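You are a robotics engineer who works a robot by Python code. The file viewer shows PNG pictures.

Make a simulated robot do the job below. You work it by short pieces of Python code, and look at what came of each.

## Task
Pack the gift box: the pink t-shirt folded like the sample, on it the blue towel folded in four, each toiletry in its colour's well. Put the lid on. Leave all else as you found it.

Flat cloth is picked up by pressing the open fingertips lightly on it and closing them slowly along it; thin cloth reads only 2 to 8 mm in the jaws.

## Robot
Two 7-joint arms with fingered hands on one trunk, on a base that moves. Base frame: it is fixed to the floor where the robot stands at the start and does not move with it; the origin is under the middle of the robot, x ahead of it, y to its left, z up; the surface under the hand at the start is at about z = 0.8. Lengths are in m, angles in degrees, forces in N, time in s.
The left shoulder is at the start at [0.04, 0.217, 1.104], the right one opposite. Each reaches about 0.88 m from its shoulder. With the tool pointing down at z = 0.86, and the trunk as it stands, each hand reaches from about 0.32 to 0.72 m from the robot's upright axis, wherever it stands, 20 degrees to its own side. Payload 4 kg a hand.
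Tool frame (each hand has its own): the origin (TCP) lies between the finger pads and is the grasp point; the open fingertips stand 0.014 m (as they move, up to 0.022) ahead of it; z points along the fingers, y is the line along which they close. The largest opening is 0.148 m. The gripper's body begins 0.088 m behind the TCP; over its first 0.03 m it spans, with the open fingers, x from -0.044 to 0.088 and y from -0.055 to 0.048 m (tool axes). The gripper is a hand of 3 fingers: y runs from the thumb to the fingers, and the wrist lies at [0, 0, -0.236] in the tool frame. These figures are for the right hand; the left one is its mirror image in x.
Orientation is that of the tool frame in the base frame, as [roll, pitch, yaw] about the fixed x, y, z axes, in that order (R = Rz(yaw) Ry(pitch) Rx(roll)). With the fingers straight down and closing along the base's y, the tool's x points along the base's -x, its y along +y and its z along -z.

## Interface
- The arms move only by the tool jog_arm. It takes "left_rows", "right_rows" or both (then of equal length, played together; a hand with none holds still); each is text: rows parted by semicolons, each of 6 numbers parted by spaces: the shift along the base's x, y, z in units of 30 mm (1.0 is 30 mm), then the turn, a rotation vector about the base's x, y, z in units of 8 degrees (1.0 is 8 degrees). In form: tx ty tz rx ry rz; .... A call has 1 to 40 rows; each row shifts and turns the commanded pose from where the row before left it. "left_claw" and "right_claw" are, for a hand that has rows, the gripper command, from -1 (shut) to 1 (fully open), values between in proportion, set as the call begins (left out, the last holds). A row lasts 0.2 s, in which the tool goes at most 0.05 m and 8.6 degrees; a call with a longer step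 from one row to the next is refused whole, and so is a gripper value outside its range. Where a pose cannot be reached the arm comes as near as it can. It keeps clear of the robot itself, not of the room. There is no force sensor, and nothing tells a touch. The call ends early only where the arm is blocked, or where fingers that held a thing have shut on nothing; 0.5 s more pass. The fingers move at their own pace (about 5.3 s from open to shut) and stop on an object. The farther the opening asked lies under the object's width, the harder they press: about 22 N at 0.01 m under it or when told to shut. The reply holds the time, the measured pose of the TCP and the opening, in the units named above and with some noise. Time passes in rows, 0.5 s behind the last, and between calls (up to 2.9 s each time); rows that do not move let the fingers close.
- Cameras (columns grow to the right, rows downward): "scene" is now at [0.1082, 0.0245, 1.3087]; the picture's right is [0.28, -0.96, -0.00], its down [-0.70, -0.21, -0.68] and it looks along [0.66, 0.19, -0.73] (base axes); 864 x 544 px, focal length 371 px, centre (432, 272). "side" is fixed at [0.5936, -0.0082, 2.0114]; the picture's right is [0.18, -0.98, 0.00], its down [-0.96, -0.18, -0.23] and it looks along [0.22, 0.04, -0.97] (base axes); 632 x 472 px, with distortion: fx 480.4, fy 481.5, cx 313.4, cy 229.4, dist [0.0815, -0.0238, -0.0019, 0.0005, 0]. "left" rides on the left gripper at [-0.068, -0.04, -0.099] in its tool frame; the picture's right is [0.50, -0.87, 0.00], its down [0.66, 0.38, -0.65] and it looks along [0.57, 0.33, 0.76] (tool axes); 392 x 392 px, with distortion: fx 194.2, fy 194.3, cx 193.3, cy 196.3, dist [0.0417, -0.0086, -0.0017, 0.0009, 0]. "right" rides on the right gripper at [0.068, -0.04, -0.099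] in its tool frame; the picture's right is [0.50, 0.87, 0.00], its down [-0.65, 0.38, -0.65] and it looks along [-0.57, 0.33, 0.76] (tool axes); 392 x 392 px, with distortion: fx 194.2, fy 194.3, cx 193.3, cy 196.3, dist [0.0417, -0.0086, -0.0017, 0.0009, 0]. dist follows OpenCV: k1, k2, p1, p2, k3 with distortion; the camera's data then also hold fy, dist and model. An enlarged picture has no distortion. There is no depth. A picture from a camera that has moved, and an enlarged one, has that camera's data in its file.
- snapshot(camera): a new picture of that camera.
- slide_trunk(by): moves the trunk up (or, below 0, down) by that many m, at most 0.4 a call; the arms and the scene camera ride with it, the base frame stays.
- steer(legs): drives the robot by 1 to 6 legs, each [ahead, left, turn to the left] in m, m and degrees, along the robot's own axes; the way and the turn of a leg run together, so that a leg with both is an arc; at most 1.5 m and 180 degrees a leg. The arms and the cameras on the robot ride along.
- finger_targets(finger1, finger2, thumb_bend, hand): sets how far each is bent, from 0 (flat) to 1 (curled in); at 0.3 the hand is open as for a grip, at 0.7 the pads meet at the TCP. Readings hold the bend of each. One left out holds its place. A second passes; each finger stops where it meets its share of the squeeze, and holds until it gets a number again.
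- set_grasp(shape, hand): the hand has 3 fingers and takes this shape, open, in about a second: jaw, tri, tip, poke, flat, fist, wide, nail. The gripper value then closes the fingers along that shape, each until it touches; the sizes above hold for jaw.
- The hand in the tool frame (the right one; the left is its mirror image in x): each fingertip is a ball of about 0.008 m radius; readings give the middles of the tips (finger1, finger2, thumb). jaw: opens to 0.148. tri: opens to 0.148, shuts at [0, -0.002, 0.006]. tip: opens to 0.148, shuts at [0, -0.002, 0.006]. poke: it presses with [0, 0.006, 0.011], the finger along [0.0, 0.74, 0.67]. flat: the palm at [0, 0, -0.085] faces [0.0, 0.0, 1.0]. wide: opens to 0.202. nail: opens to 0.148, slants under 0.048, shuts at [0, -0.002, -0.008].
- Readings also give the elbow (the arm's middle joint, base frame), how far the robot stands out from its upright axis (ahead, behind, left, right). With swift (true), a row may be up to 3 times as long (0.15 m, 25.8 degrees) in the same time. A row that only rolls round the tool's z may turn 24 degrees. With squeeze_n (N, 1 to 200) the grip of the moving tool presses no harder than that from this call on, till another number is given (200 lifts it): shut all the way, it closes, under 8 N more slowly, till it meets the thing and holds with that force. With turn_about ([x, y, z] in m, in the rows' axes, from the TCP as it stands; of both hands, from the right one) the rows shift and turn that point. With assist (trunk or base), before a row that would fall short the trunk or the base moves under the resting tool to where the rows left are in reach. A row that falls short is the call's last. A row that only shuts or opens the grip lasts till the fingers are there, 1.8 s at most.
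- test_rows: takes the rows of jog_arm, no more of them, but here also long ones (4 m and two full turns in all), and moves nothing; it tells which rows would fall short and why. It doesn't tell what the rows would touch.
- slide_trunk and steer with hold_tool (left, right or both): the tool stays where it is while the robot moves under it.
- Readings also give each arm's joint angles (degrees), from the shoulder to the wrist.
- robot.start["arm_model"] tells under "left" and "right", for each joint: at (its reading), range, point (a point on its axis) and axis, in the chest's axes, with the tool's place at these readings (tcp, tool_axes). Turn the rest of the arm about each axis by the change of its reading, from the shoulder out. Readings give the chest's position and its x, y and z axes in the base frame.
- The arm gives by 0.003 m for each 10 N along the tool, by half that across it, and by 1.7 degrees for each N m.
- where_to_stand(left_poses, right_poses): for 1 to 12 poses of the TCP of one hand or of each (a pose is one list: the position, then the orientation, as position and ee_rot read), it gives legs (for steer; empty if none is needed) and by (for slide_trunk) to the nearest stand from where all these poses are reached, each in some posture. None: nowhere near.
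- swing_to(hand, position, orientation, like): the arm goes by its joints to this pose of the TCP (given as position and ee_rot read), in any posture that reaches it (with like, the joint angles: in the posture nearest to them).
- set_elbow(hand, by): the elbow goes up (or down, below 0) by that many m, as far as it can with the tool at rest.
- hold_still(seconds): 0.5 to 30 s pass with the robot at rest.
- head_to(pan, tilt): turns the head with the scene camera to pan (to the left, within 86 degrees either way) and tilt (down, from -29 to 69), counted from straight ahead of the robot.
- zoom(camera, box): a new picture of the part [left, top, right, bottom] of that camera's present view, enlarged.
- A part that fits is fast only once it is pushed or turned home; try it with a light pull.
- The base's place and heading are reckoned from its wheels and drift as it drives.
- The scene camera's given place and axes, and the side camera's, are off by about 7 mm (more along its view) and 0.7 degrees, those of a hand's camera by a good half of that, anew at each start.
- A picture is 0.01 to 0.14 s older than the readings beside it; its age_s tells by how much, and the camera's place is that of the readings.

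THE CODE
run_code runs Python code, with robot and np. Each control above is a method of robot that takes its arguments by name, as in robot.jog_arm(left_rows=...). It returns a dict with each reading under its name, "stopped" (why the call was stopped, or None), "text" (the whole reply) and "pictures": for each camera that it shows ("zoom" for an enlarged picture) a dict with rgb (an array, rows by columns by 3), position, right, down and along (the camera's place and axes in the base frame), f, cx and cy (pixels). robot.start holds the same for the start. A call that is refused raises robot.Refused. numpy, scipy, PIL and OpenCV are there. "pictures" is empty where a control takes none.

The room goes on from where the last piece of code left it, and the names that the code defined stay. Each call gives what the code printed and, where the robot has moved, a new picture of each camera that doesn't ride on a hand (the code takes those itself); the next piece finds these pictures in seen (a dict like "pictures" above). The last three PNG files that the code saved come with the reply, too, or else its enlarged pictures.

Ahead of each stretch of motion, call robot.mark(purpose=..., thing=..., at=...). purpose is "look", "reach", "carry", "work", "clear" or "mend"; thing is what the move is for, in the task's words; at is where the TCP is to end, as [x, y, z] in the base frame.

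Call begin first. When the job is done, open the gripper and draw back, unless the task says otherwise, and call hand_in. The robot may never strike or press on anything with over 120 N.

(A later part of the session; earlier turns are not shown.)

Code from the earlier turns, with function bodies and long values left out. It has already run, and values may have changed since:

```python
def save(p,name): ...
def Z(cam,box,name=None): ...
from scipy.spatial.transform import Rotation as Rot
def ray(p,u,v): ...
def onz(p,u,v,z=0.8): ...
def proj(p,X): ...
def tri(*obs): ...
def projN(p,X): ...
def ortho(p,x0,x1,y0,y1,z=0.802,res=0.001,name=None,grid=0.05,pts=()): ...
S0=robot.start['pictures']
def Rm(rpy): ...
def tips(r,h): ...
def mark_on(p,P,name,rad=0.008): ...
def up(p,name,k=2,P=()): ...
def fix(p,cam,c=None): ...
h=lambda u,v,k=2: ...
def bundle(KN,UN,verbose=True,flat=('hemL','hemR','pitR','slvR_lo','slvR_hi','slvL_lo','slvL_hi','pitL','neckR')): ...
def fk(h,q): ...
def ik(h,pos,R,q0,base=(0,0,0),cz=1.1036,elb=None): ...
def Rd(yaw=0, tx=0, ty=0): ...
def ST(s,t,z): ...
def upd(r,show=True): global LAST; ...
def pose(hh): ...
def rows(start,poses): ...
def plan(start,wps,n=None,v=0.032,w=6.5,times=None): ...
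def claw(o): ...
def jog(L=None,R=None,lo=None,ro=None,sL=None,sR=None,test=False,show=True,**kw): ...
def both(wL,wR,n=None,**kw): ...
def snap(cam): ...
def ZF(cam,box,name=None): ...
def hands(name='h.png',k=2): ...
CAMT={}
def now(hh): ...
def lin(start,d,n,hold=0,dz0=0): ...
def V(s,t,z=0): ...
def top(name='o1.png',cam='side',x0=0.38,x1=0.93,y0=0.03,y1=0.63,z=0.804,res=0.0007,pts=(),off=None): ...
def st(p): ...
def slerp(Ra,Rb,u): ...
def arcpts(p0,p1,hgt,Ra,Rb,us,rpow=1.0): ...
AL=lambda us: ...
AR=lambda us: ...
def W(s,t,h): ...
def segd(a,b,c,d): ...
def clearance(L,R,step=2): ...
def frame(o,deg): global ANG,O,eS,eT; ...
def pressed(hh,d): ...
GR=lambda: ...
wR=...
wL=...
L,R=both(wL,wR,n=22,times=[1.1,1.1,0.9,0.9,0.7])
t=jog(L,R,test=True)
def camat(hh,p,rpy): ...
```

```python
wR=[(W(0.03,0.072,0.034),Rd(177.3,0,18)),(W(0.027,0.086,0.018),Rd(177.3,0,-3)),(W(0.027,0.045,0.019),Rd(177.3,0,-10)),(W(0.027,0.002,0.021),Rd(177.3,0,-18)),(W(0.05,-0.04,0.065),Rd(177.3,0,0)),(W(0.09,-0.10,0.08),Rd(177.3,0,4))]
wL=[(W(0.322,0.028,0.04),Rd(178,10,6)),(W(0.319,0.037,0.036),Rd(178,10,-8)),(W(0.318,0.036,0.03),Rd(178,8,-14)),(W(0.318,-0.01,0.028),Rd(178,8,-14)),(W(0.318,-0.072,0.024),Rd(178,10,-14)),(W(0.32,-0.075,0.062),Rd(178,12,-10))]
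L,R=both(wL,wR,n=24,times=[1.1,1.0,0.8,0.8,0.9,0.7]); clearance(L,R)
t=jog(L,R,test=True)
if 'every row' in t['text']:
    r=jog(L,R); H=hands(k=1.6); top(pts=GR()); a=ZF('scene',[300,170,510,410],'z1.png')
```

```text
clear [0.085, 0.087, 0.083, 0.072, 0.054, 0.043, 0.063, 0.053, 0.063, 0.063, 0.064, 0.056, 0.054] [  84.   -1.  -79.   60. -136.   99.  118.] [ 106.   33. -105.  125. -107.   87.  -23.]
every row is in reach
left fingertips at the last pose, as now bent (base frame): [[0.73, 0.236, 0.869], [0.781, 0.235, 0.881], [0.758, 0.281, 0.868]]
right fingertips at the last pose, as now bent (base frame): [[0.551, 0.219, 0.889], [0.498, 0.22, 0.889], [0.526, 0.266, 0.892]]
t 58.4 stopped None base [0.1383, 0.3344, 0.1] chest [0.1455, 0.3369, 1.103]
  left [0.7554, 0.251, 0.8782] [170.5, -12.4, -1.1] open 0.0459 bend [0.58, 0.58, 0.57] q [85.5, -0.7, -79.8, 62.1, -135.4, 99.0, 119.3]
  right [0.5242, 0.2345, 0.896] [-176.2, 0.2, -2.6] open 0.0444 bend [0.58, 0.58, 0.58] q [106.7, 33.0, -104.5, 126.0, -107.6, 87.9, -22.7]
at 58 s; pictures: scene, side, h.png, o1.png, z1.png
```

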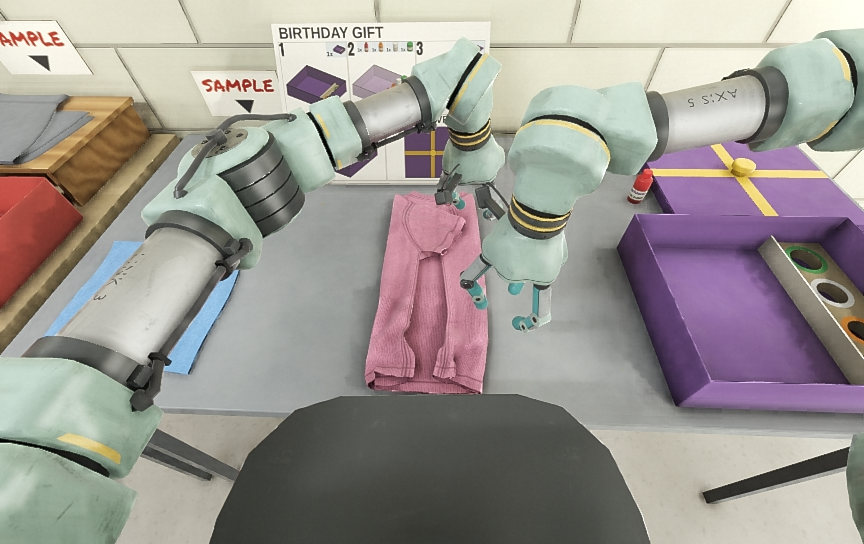

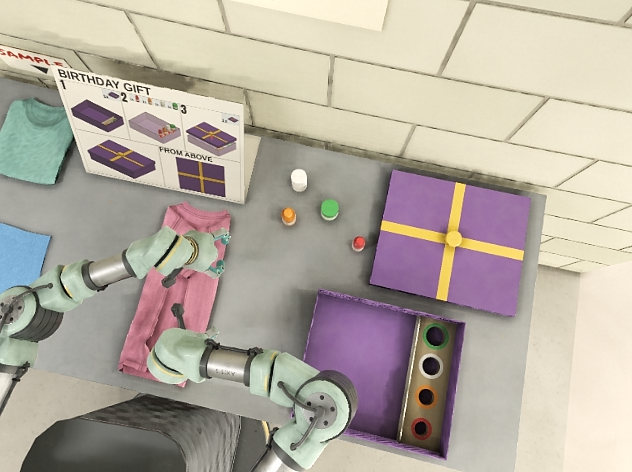

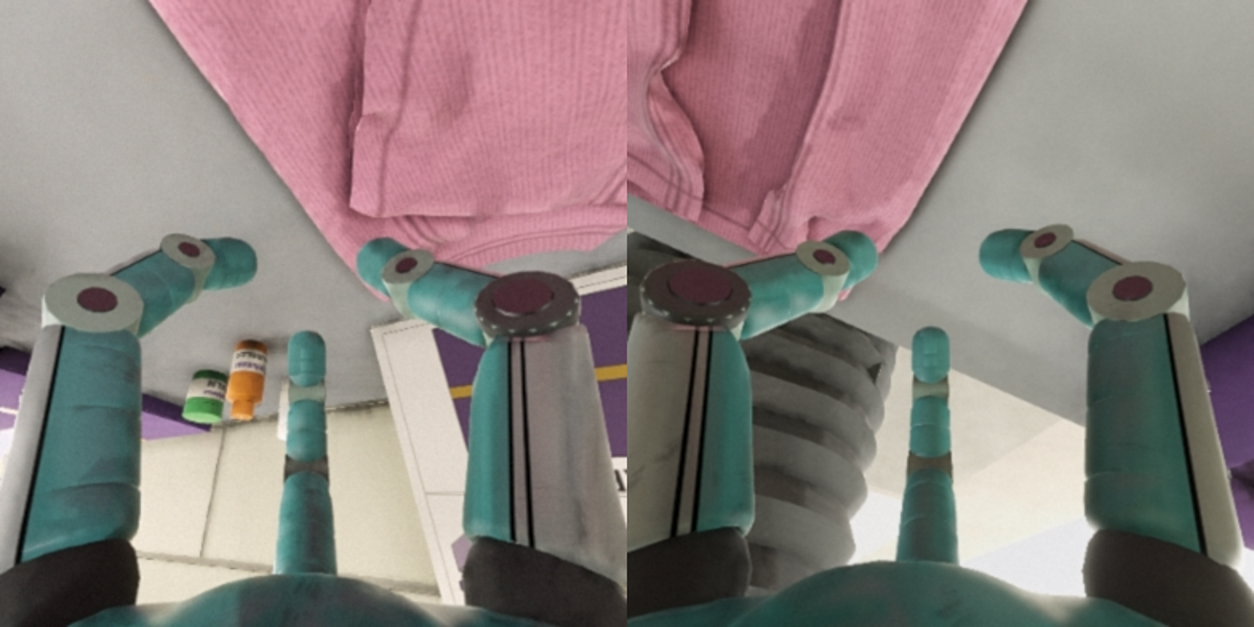

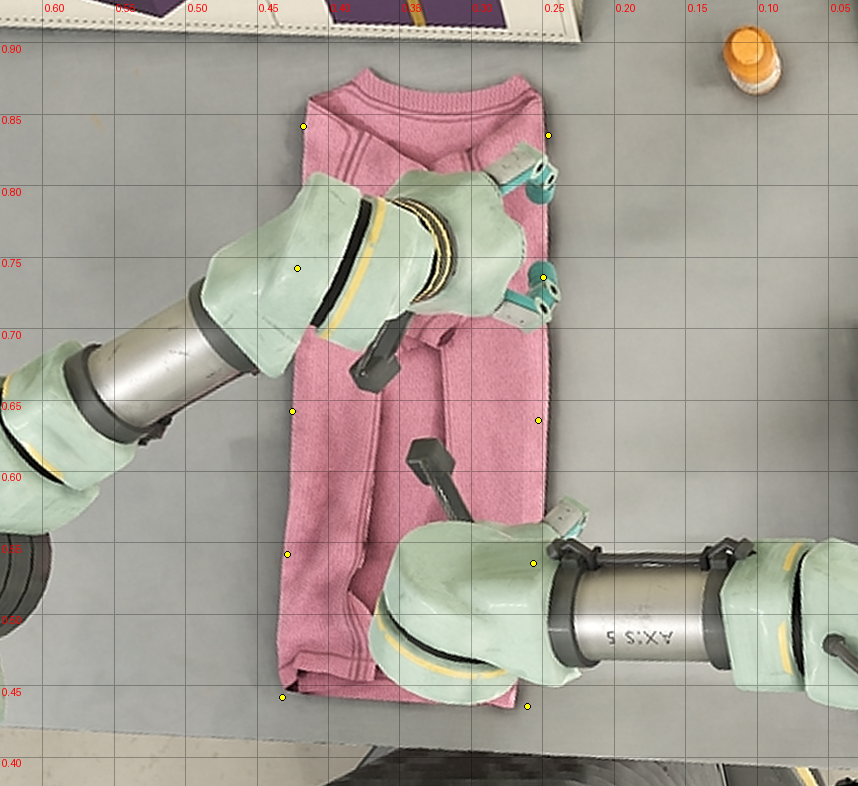

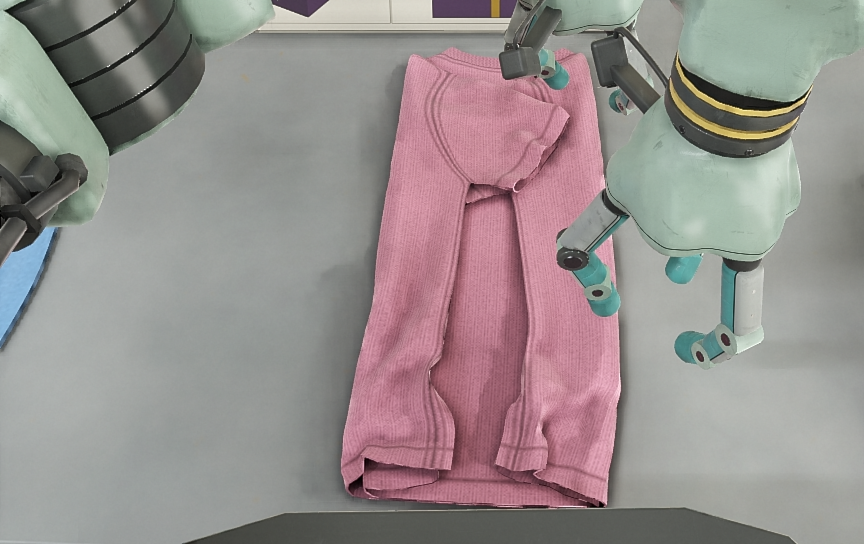

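```python
sd=fix(seen['side'],'side'); sc=fix(seen['scene'],'scene')
for z in (1.15,1.2,1.25): print(z,onz(sd,135,424,z),onz(sc,432,394,z))
robot.mark(purpose='reach',thing='pink t-shirt, shoulders',at=[0.826,0.404,0.816])
r=upd(robot.steer(legs=[[0.057,0,0]]))
top('o1.png',cam='scene',x0=0.5,x1=0.93,y0=0.15,y1=0.52,res=0.0005,z=0.806);
```

```text
1.15 [0.4107 0.2562 1.15  ] [0.3015 0.3326 1.15  ]
1.2 [0.4212 0.241  1.2   ] [0.2823 0.3321 1.2   ]
1.25 [0.4316 0.2258 1.25  ] [0.2631 0.3316 1.25  ]
t 61.8 stopped stopped in leg 1: the robot was blocked (the scanner: something stands in the base's way); the commanded pose is now the measured one base [0.189, 0.3353, -0.0] chest [0.191, 0.337, 1.103]
  left [0.8008, 0.2507, 0.8782] [170.5, -12.3, -1.1] open 0.0459 bend [0.58, 0.58, 0.57] q [85.5, -0.7, -79.8, 62.1, -135.4, 99.0, 119.3]
  right [0.5696, 0.2341, 0.8961] [-176.2, 0.2, -2.6] open 0.0444 bend [0.58, 0.58, 0.58] q [106.7, 33.0, -104.5, 126.1, -107.7, 88.0, -22.7]
at 62 s; pictures: scene, side, o1.png
```

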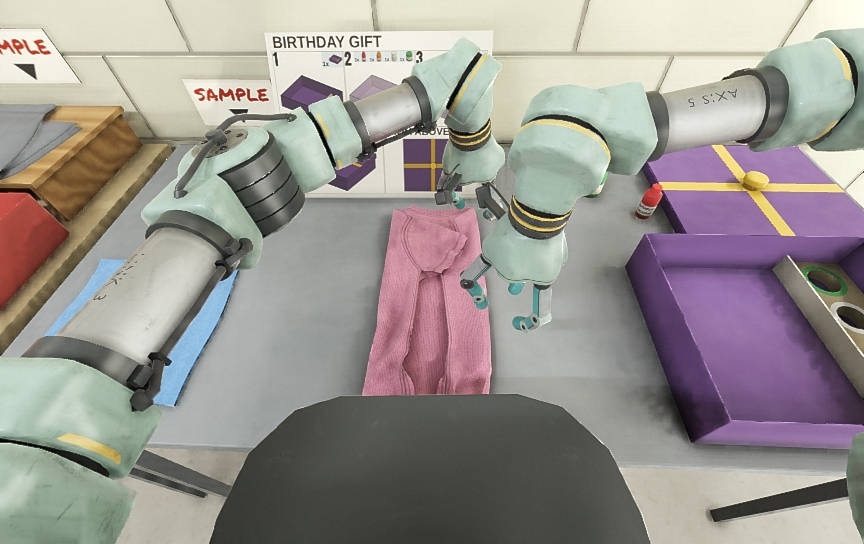

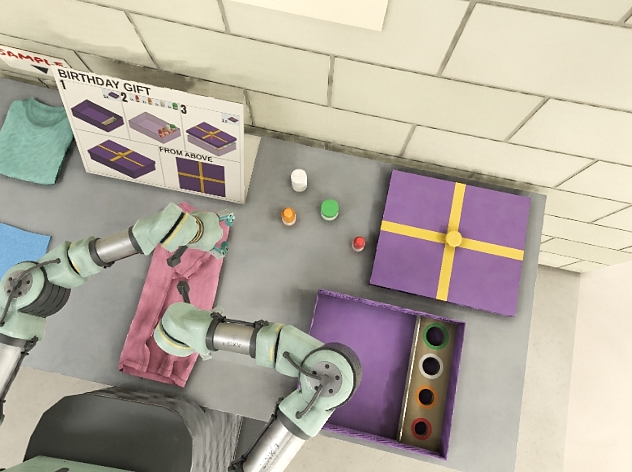

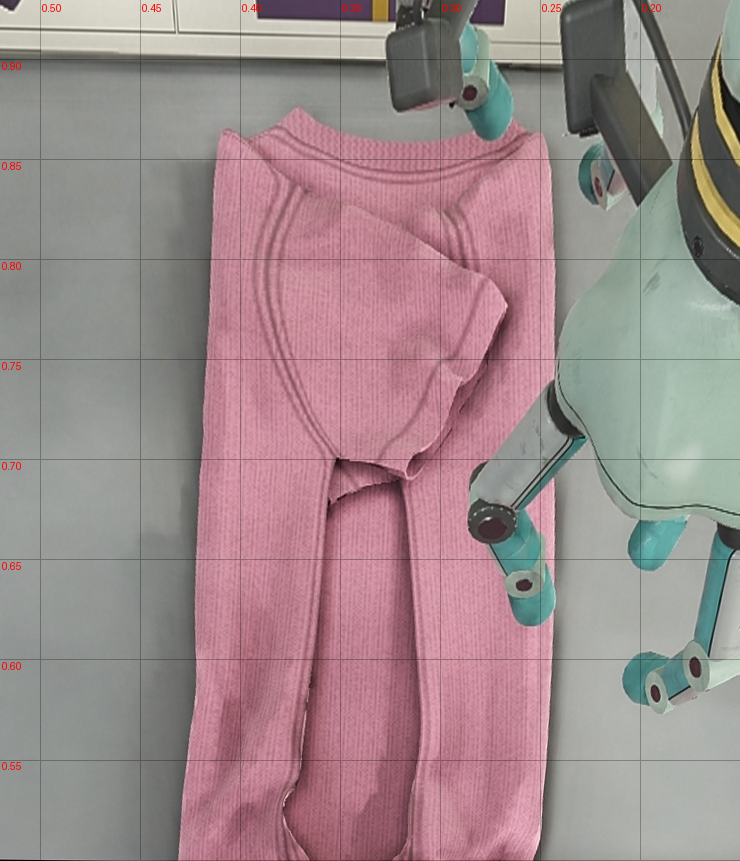

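```python
gL=np.array([0.824,0.402,0.8163]); gR=np.array([0.823,0.257,0.8163]); RL=Rd(57.9); RR=Rd(117.9)
wL=[(np.array([0.80,0.34,0.90]),Rd(135,8,-6)),(np.array([0.815,0.405,0.885]),Rd(85,2,0)),(gL+[0,0,0.03],RL),(gL+[0,0,-0.002],RL)]
wR=[(np.array([0.64,0.20,0.90]),Rd(160)),(np.array([0.77,0.22,0.89]),Rd(132)),(gR+[0,0,0.03],RR),(gR+[0,0,-0.002],RR)]
L,R=both(wL,wR,n=21,times=[1,1.1,0.8,0.6]); clearance(L,R); t=jog(L,R,test=True)
# with the inward shift of the pinch
L2=L+lin(L[-1],[-0.014,-0.006,0],3); R2=R+lin(R[-1],[-0.014,0.006,0],3); t=jog(L2,R2,test=True)
```

```text
clear [0.056, 0.058, 0.067, 0.079, 0.079, 0.071, 0.051, 0.024, 0.015, 0.015, 0.015] [  88.    5. -100.   44. -114.   98.  -23.] [  91.    6. -109.   47. -104.   93.  -17.]
every row is in reach
left fingertips at the last pose, as now bent (base frame): [[0.825, 0.432, 0.808], [0.798, 0.388, 0.808], [0.85, 0.386, 0.808]]
right fingertips at the last pose, as now bent (base frame): [[0.822, 0.226, 0.809], [0.797, 0.272, 0.809], [0.85, 0.271, 0.808]]
every row is in reach
left fingertips at the last pose, as now bent (base frame): [[0.811, 0.426, 0.808], [0.784, 0.382, 0.808], [0.836, 0.38, 0.808]]
right fingertips at the last pose, as now bent (base frame): [[0.808, 0.232, 0.809], [0.783, 0.278, 0.809], [0.836, 0.277, 0.808]]
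at 62 s; pictures: scene, side
```

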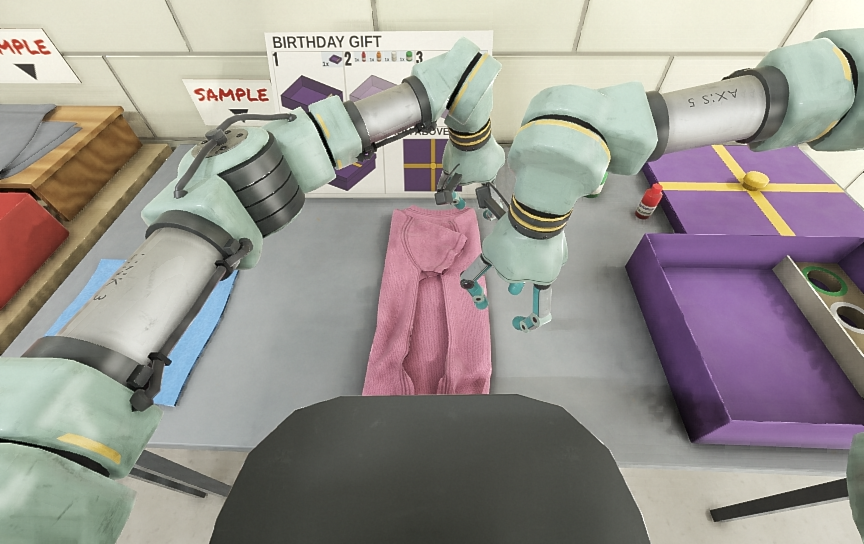

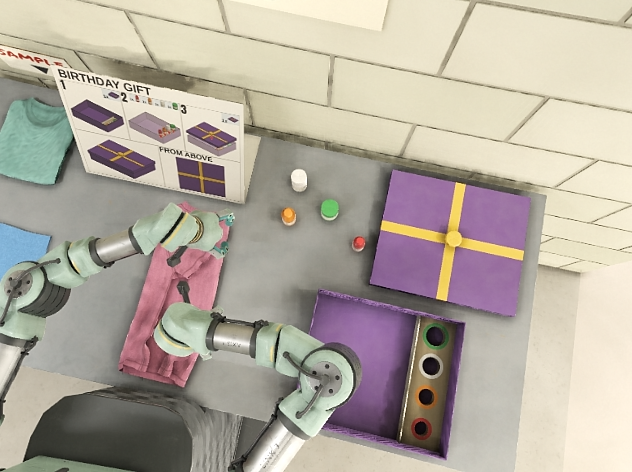

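```python
r=jog(L,R,lo=0.05,ro=0.05); print(tips(r,'left'),tips(r,'right')); H=hands(k=1.6)
a=ZF('scene',[330,60,540,280],'z1.png')
```

```text
Traceback (most recent call last):
  File "code36", line 2, in <module>
    r=jog(L,R,lo=0.05,ro=0.05); print(tips(r,'left'),tips(r,'right')); H=hands(k=1.6)
  File "code10", line 40, in jog
    return upd(robot.jog_arm(**a,**kw),show)
               ~~~~~~~~~~~~~^^^^^^^^^^
Refused: row 7 steps farther than a row can; nothing moved
at 62 s; pictures: scene, side
```

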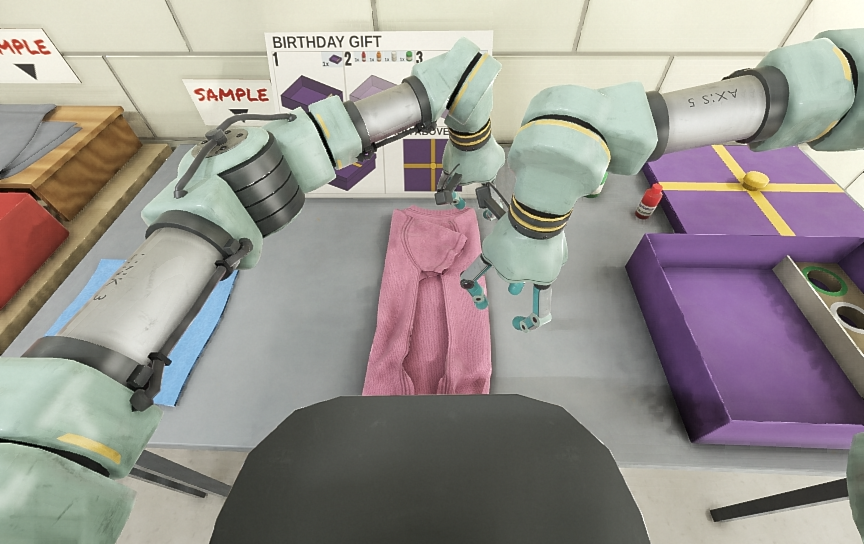

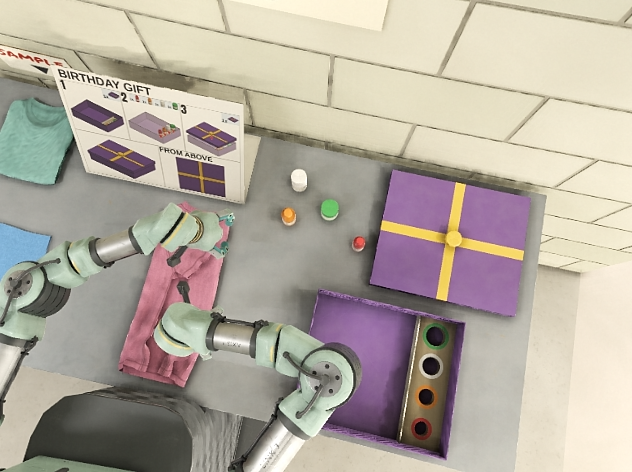

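```python
def okrows(start,P,vmax=0.048,wmax=8.4):
    p,R_=start
    for p2,R2 in P:
        if np.linalg.norm(p2-p)>vmax or np.degrees(Rot.from_matrix(R2@R_.T).magnitude())>wmax: return False
        p,R_=p2,R2
    return True
def fit(wL,wR,n,times,sL=None,sR=None):
    while True:
        L=plan(sL or pose('left'),wL,n=n,times=times) if wL else None; R=plan(sR or pose('right'),wR,n=n,times=times) if wR else None
        if (L is None or okrows(sL or pose('left'),L)) and (R is None or okrows(sR or pose('right'),R)): return L,R
        n+=1
L,R=fit(wL,wR,21,[1,1.1,0.8,0.6]); print(len(L))
r=jog(L,R,lo=0.05,ro=0.05); print(tips(r,'left'),tips(r,'right')); H=hands(k=1.6)
a=ZF('scene',[330,60,540,280],'z1.png')
```

```text
23
t 66.9 stopped None base [0.189, 0.3353, -0.0] chest [0.1905, 0.338, 1.1031]
  left [0.8239, 0.4022, 0.8168] [180.0, -0.4, -122.1] open 0.0507 bend [0.57, 0.57, 0.56] q [89.6, 5.4, -101.8, 46.5, -111.3, 97.0, -21.1]
  right [0.8236, 0.2584, 0.8171] [179.8, 0.2, -62.1] open 0.0496 bend [0.56, 0.57, 0.57] q [92.1, 7.0, -108.5, 48.7, -103.9, 93.0, -15.8]
[[0.8235 0.4345 0.8113]
 [0.7959 0.3874 0.8116]
 [0.8516 0.3845 0.81  ]] [[0.8234 0.2254 0.8107]
 [0.7954 0.2764 0.8122]
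 [0.8525 0.273  0.8107]]
at 67 s; pictures: scene, side, h.png, z1.png
```

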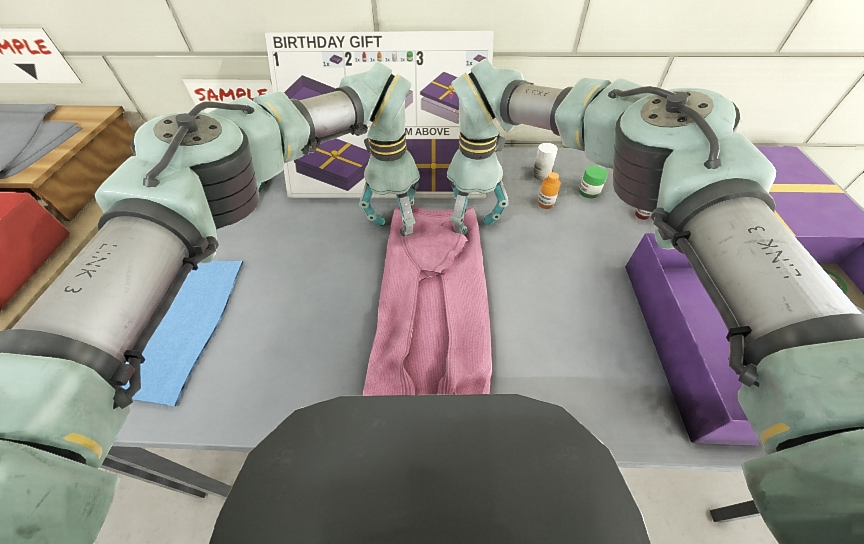

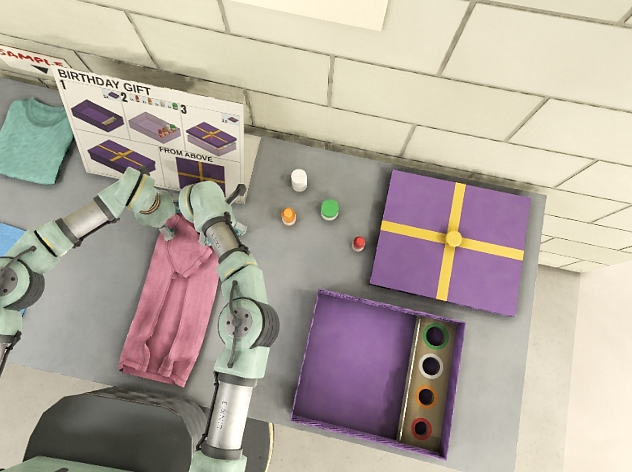

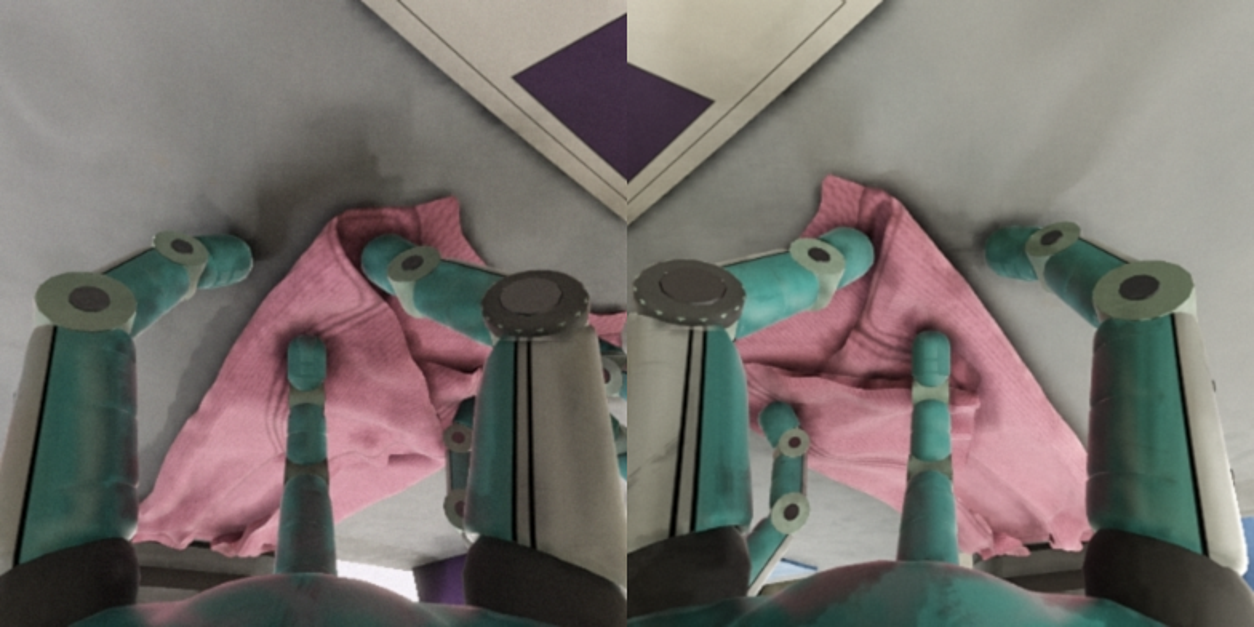

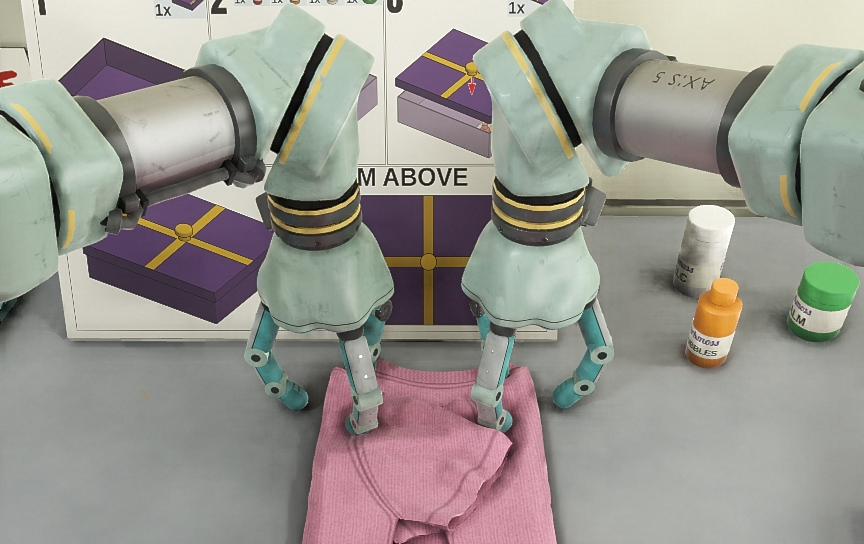

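```python
r=jog(lin(pose('left'),[-0.012,-0.008,0],5,5,-0.001),lin(pose('right'),[-0.012,0.008,0],5,5,-0.001),lo=0,ro=0)
print(r['left_fingertips'],r['right_fingertips']); H=hands(k=1.6)
a=ZF('scene',[350,150,520,270],'z1.png'); top();
```

```text
t 69.6 stopped None base [0.189, 0.3353, -0.0] chest [0.1907, 0.3378, 1.1031]
  left [0.8128, 0.3931, 0.8165] [-179.8, -0.3, -122.2] open 0.003 bend [0.69, 0.68, 0.7] q [89.8, 6.5, -101.5, 51.8, -112.1, 96.3, -16.7]
  right [0.8119, 0.2666, 0.8158] [-180.0, 0.0, -62.0] open 0.0092 bend [0.71, 0.68, 0.67] q [92.5, 8.2, -108.2, 54.1, -104.8, 91.9, -11.1]
[[-0.0078, 0.0073, 0.007], [0.0098, 0.0074, 0.0041], [-0.0001, -0.0073, 0.006]] [[0.0039, 0.0045, 0.0057], [-0.0121, 0.0062, 0.0033], [0.0007, -0.012, 0.0052]]
at 70 s; pictures: scene, side, h.png, z1.png, o1.png
```

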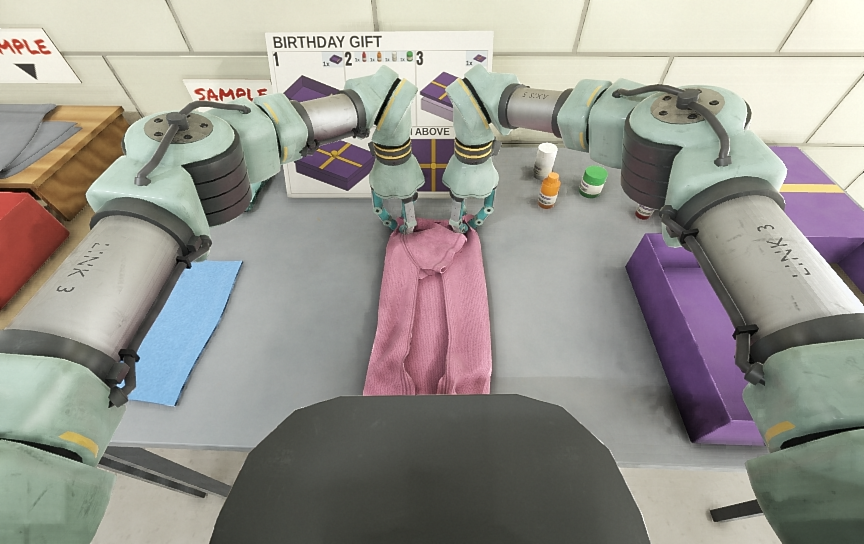

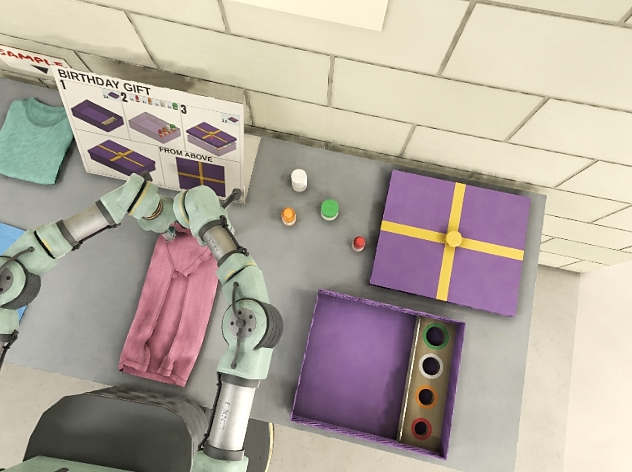

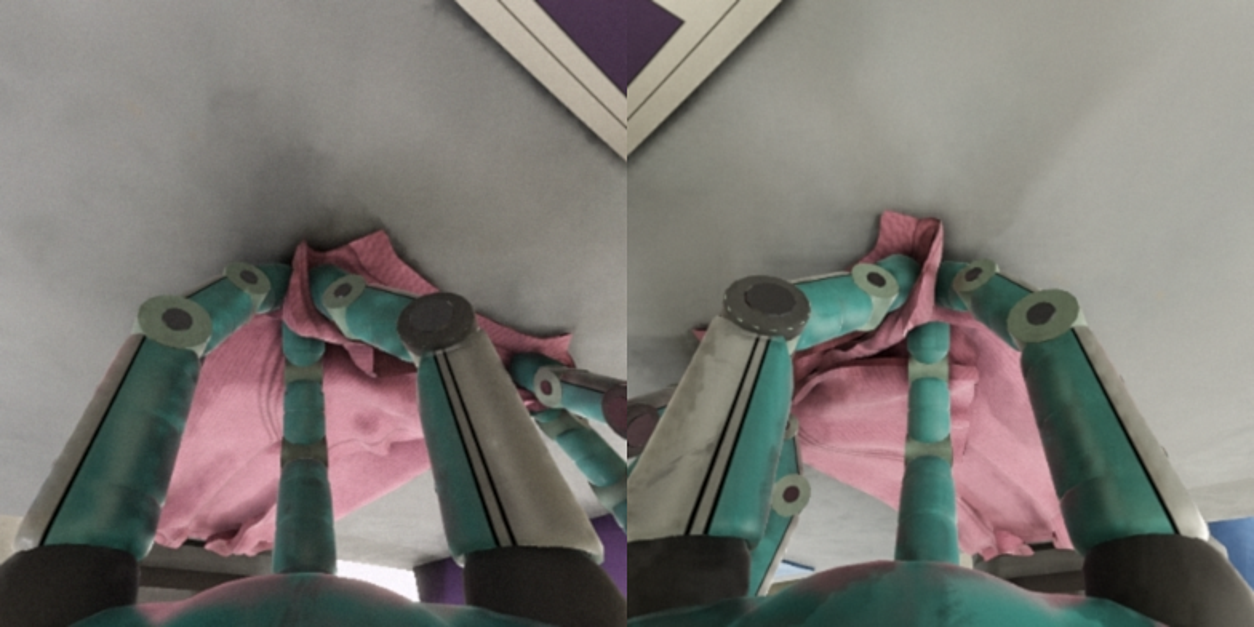

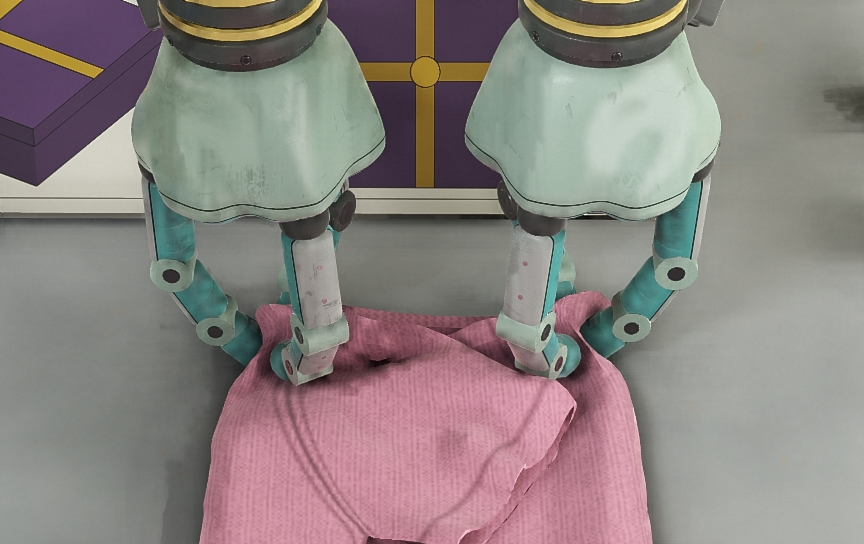

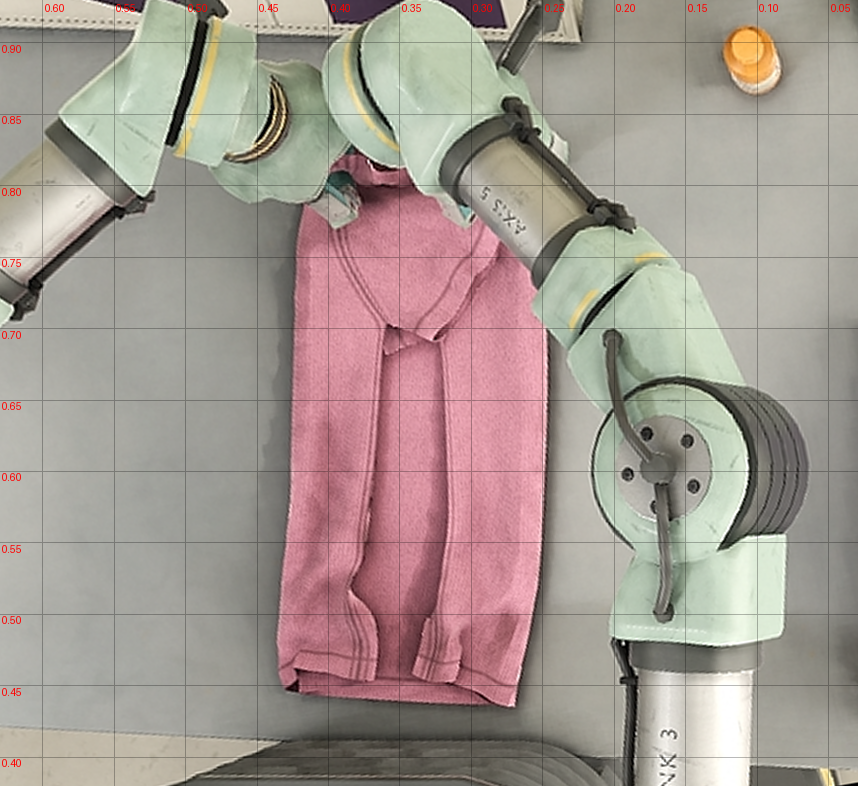

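```python
sL=pressed('left',0.003); sR=pressed('right',0.003)
def pair(x,yc,h,tx,half=0.064,ty=0): 
    dx=half*np.tan(np.radians(2.5))
    return (np.array([x+dx*0.5,yc+half,0.8163+h]),Rd(57.9,tx,-ty)),(np.array([x-dx*0.5,yc-half,0.8163+h]),Rd(117.9,tx,ty))
W1=[pair(0.79,0.331,0.035,4),pair(0.735,0.333,0.088,13),pair(0.68,0.336,0.128,22)]
L,R=fit([w[0] for w in W1],[w[1] for w in W1],14,[0.7,1,1],sL,sR)
robot.mark(purpose='work',thing='pink t-shirt, fold in half',at=[0.525,0.41,0.84])
r=jog(L,R,sL=sL,sR=sR); H=hands(k=1.6); a=ZF('scene',[320,150,540,400],'z1.png'); top();
```

```text
t 73.6 stopped None base [0.189, 0.3353, -0.0] chest [0.1907, 0.3381, 1.1027]
  left [0.6804, 0.4009, 0.9438] [-161.4, 11.7, -120.0] open 0.0026 bend [0.68, 0.68, 0.7] q [105.0, 24.0, -96.7, 116.1, -131.9, 102.1, 29.1]
  right [0.6782, 0.2707, 0.9447] [-160.4, -10.1, -63.8] open 0.0089 bend [0.71, 0.69, 0.67] q [111.2, 24.1, -104.3, 117.1, -125.1, 92.4, 38.5]
at 74 s; pictures: scene, side, h.png, z1.png, o1.png
```

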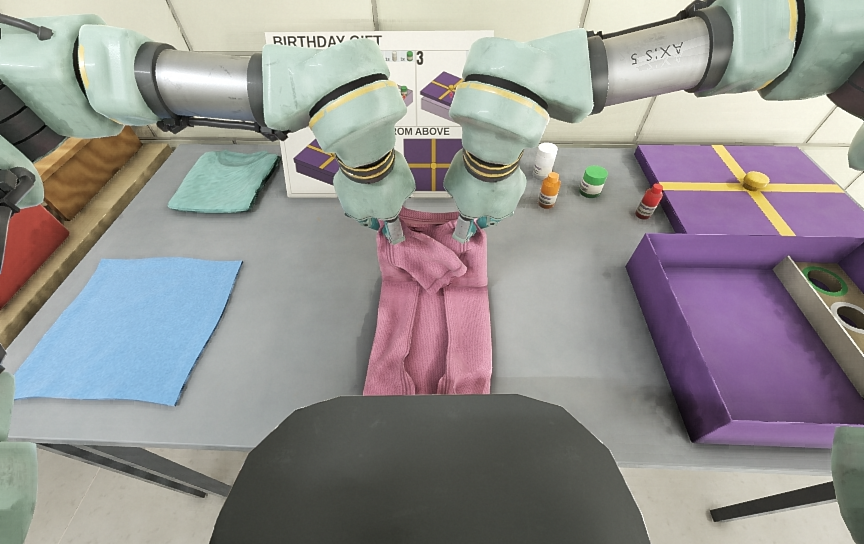

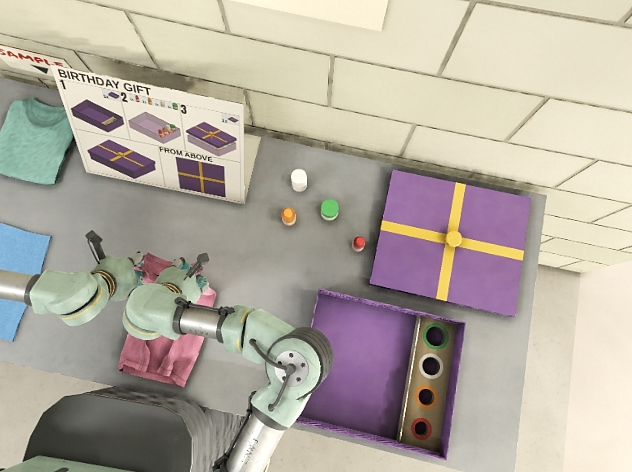

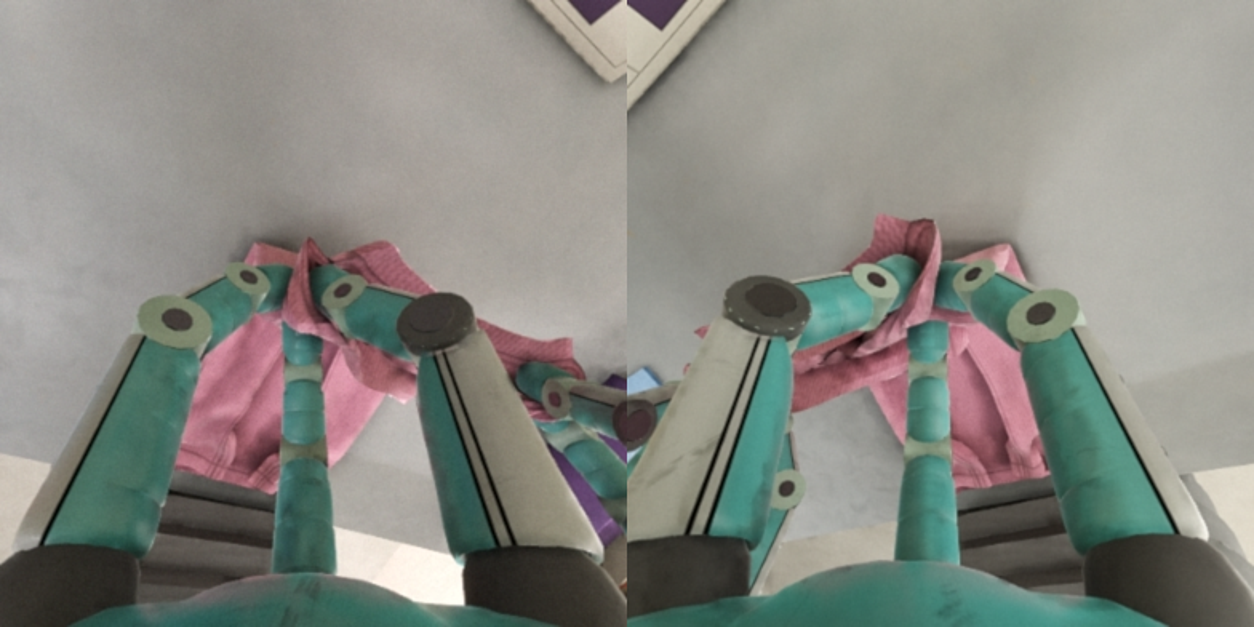

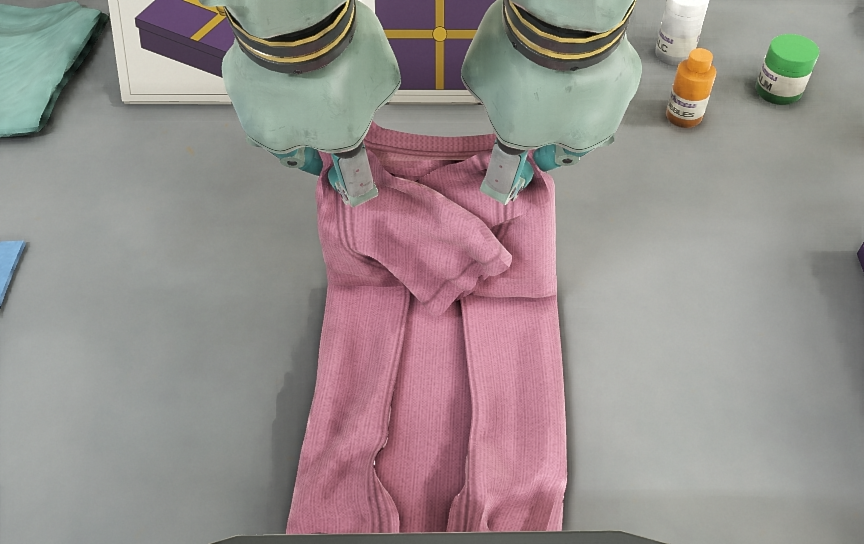

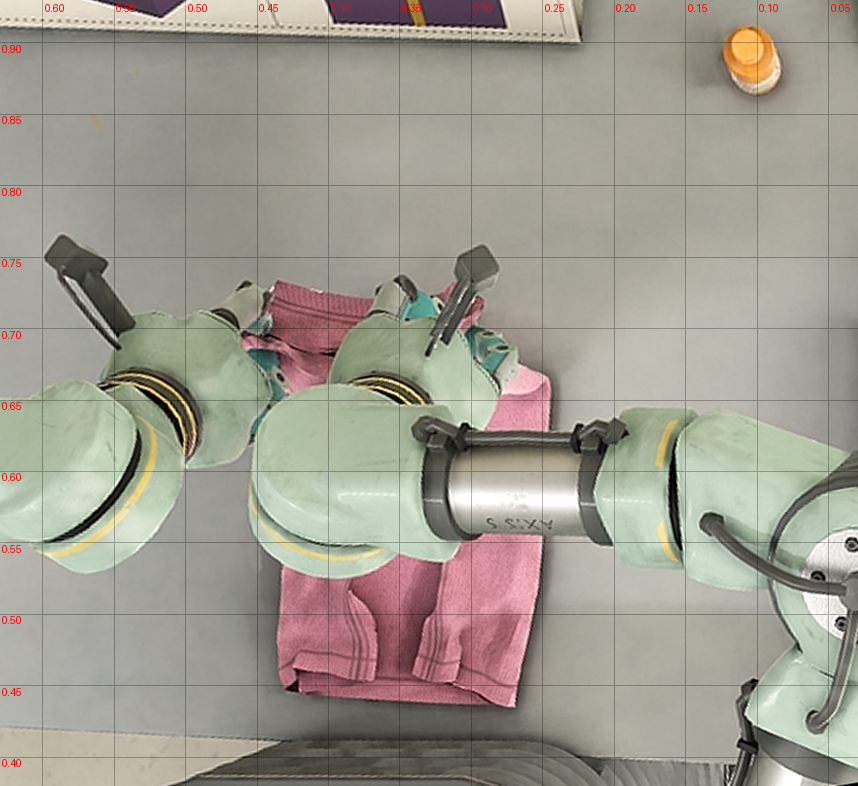

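```python
r=upd(robot.steer(legs=[[-0.15,0,0]],hold_tool='both'))
a=ZF('scene',[340,130,530,330],'z1.png')
W2=[pair(0.645,0.338,0.122,30),pair(0.59,0.342,0.078,42),pair(0.545,0.345,0.04,50)]
L,R=fit([w[0] for w in W2],[w[1] for w in W2],13,[0.7,1,0.9]); clearance(L,R); t=jog(L,R,test=True)
```

```text
t 77.7 stopped None base [0.0313, 0.3354, -0.1] chest [0.0414, 0.3388, 1.1027]
  left [0.681, 0.4007, 0.9441] [-161.4, 11.8, -120.1] open 0.0026 bend [0.68, 0.68, 0.7] q [101.7, 16.2, -98.1, 78.6, -125.8, 92.7, 4.3]
  right [0.678, 0.2707, 0.9448] [-160.5, -10.1, -63.8] open 0.0089 bend [0.71, 0.69, 0.67] q [106.0, 16.7, -105.4, 80.2, -118.0, 85.7, 12.0]
clear [-0.002, -0.002, -0.002, -0.002, -0.002, -0.008, -0.025] [ 119.   -1. -145.  127. -162.   77.   96.] [ 119.   -4. -145.  127. -162.   78.  102.]
left hand would fall short: row 12 (row 12: joint 3, 5 at its end (1 is at the shoulder); short by 0.011 m and 2.0 degrees; another posture of the arm reaches the last pose; with assist the robot looks for a place from which the rows are in reach)
right hand would fall short: row 12 (row 12: joint 3, 5 at its end (1 is at the shoulder); short by 0.006 m and 1.0 degrees; another posture of the arm reaches the last pose; with assist the robot looks for a place from which the rows are in reach)
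left fingertips at the last pose, as now bent (base frame): [[0.55, 0.419, 0.85], [0.542, 0.405, 0.844], [0.555, 0.406, 0.857]]
right fingertips at the last pose, as now bent (base frame): [[0.547, 0.276, 0.851], [0.539, 0.289, 0.846], [0.553, 0.286, 0.86]]
at 78 s; pictures: scene, side, z1.png
```

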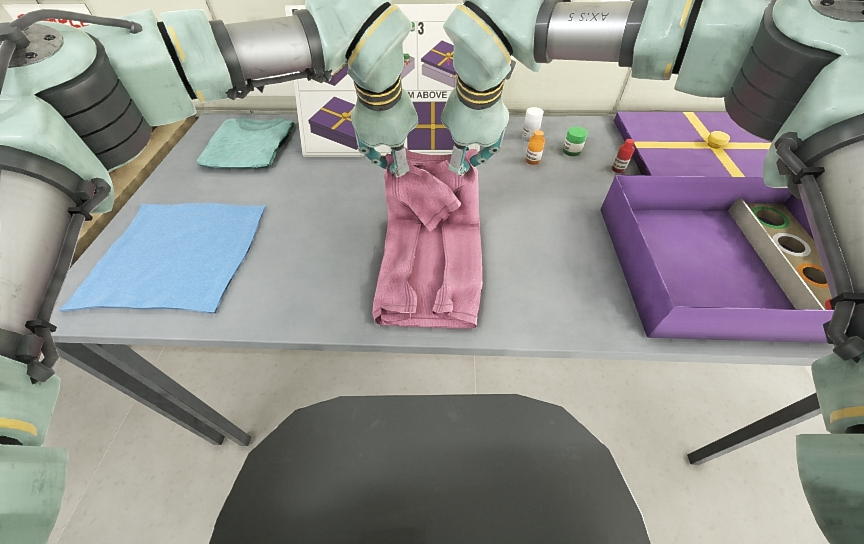

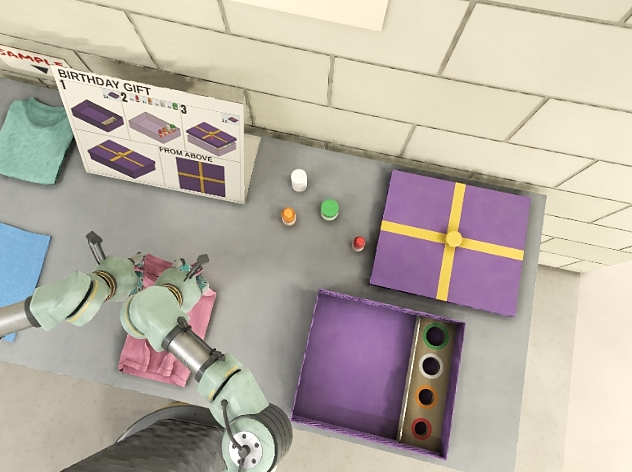

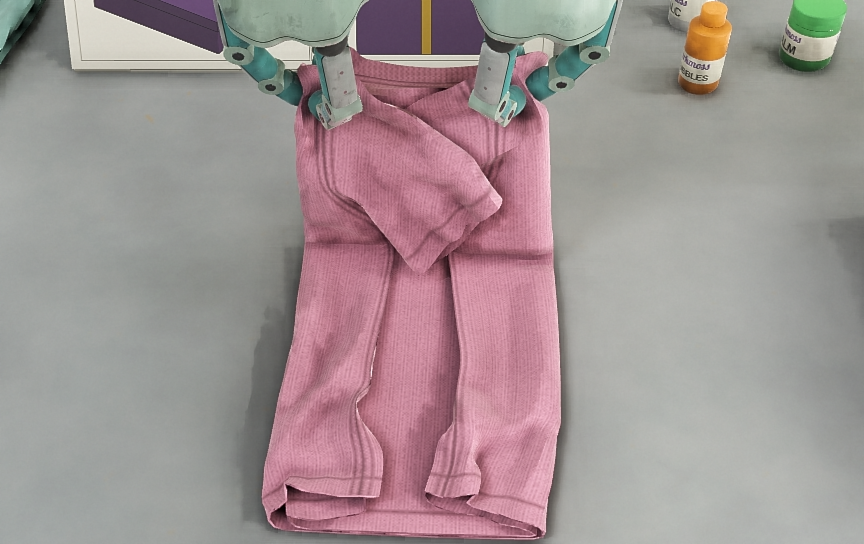

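```python
for tx,ty in [(42,0),(42,10),(48,12),(46,18),(38,6)]:
    W2=[pair(0.645,0.338,0.122,28,ty=ty*0.3),pair(0.59,0.342,0.078,(28+tx)/2+2,ty=ty*0.7),pair(0.545,0.345,0.04,tx,ty=ty),pair(0.525,0.346,0.03,tx,ty=ty)]
    L,R=fit([w[0] for w in W2],[w[1] for w in W2],13,[0.7,1,0.9,0.3]); print(tx,ty); clearance(L,R,step=4); t=robot.test_rows(left_rows=rows(pose('left'),L),right_rows=rows(pose('right'),R)); print(t['text'].split('\n')[0][:150])
```

```text
42 0
clear [-0.002, -0.002, -0.002, -0.002] [ 115.    7. -139.  130. -162.   80.   86.] [ 111.    8. -133.  129. -162.   85.   84.]
every row is in reach
42 10
clear [0.0, 0.03, 0.035, 0.037] [ 113.   17. -135.  130. -162.   71.   84.] [ 114.   12. -137.  129. -162.   71.   93.]
left hand would fall short: row 11, 12, 13 (row 11: joint 5 at its end (1 is at the shoulder); short by 0.012 m and 1.0 degrees; another posture of th
48 12
clear [0.0, 0.031, 0.037, 0.037] [ 115.   14. -138.  130. -162.   71.   88.] [ 117.    7. -140.  129. -162.   70.   99.]
left hand would fall short: row 10, 11, 12, 13 (row 10: joint 5 at its end (1 is at the shoulder); short by 0.018 m and 3.0 degrees; another posture o
46 18
clear [0.002, 0.034, 0.043, 0.046] [ 101.   33. -119.  130. -162.   71.   65.] [ 105.   26. -124.  129. -162.   70.   76.]
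left hand would fall short: row 10, 11, 12, 13 (row 10: joint 5 at its end (1 is at the shoulder); short by 0.016 m and 2.0 degrees; another posture o
38 6
clear [-0.001, 0.018, 0.031, 0.032] [ 107.   20. -128.  130. -162.   80.   72.] [ 105.   19. -124.  129. -162.   84.   74.]
every row is in reach
at 78 s; pictures: scene, side
```

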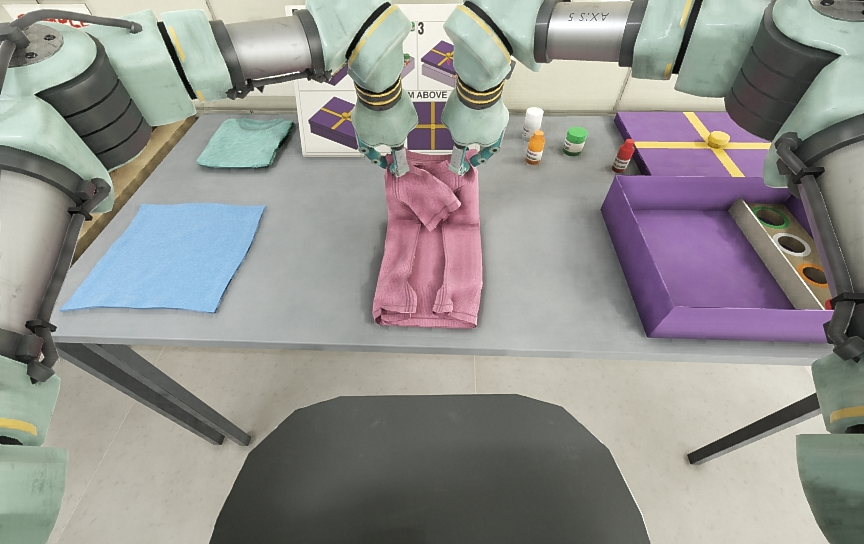

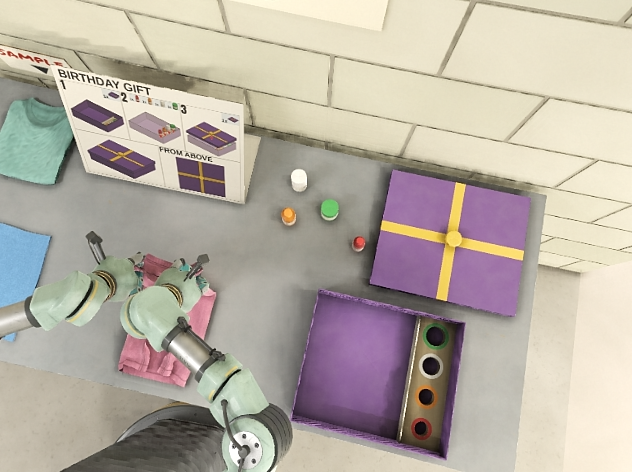

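```python
W2=[pair(0.645,0.338,0.122,28,ty=1),pair(0.59,0.342,0.078,36,ty=2),pair(0.545,0.345,0.04,40,ty=2)]
L,R=fit([w[0] for w in W2],[w[1] for w in W2],13,[0.7,1,0.9])
r=jog(L,R); H=hands(k=1.6); a=ZF('scene',[340,170,530,350],'z1.png'); top(x1=0.75,y0=0.15,y1=0.55,res=0.0005,z=0.815);
```

```text
t 80.9 stopped None base [0.0314, 0.3354, -0.1] chest [0.0407, 0.3389, 1.1043]
  left [0.5462, 0.4099, 0.8561] [-143.9, 18.0, -116.2] open 0.0026 bend [0.69, 0.69, 0.7] q [100.5, 22.6, -116.8, 126.9, -164.2, 93.3, 56.2]
  right [0.5433, 0.281, 0.8561] [-143.0, -15.6, -67.3] open 0.0089 bend [0.71, 0.69, 0.67] q [100.1, 20.4, -116.0, 126.3, -164.1, 94.8, 60.7]
at 81 s; pictures: scene, side, h.png, z1.png, o1.png
```

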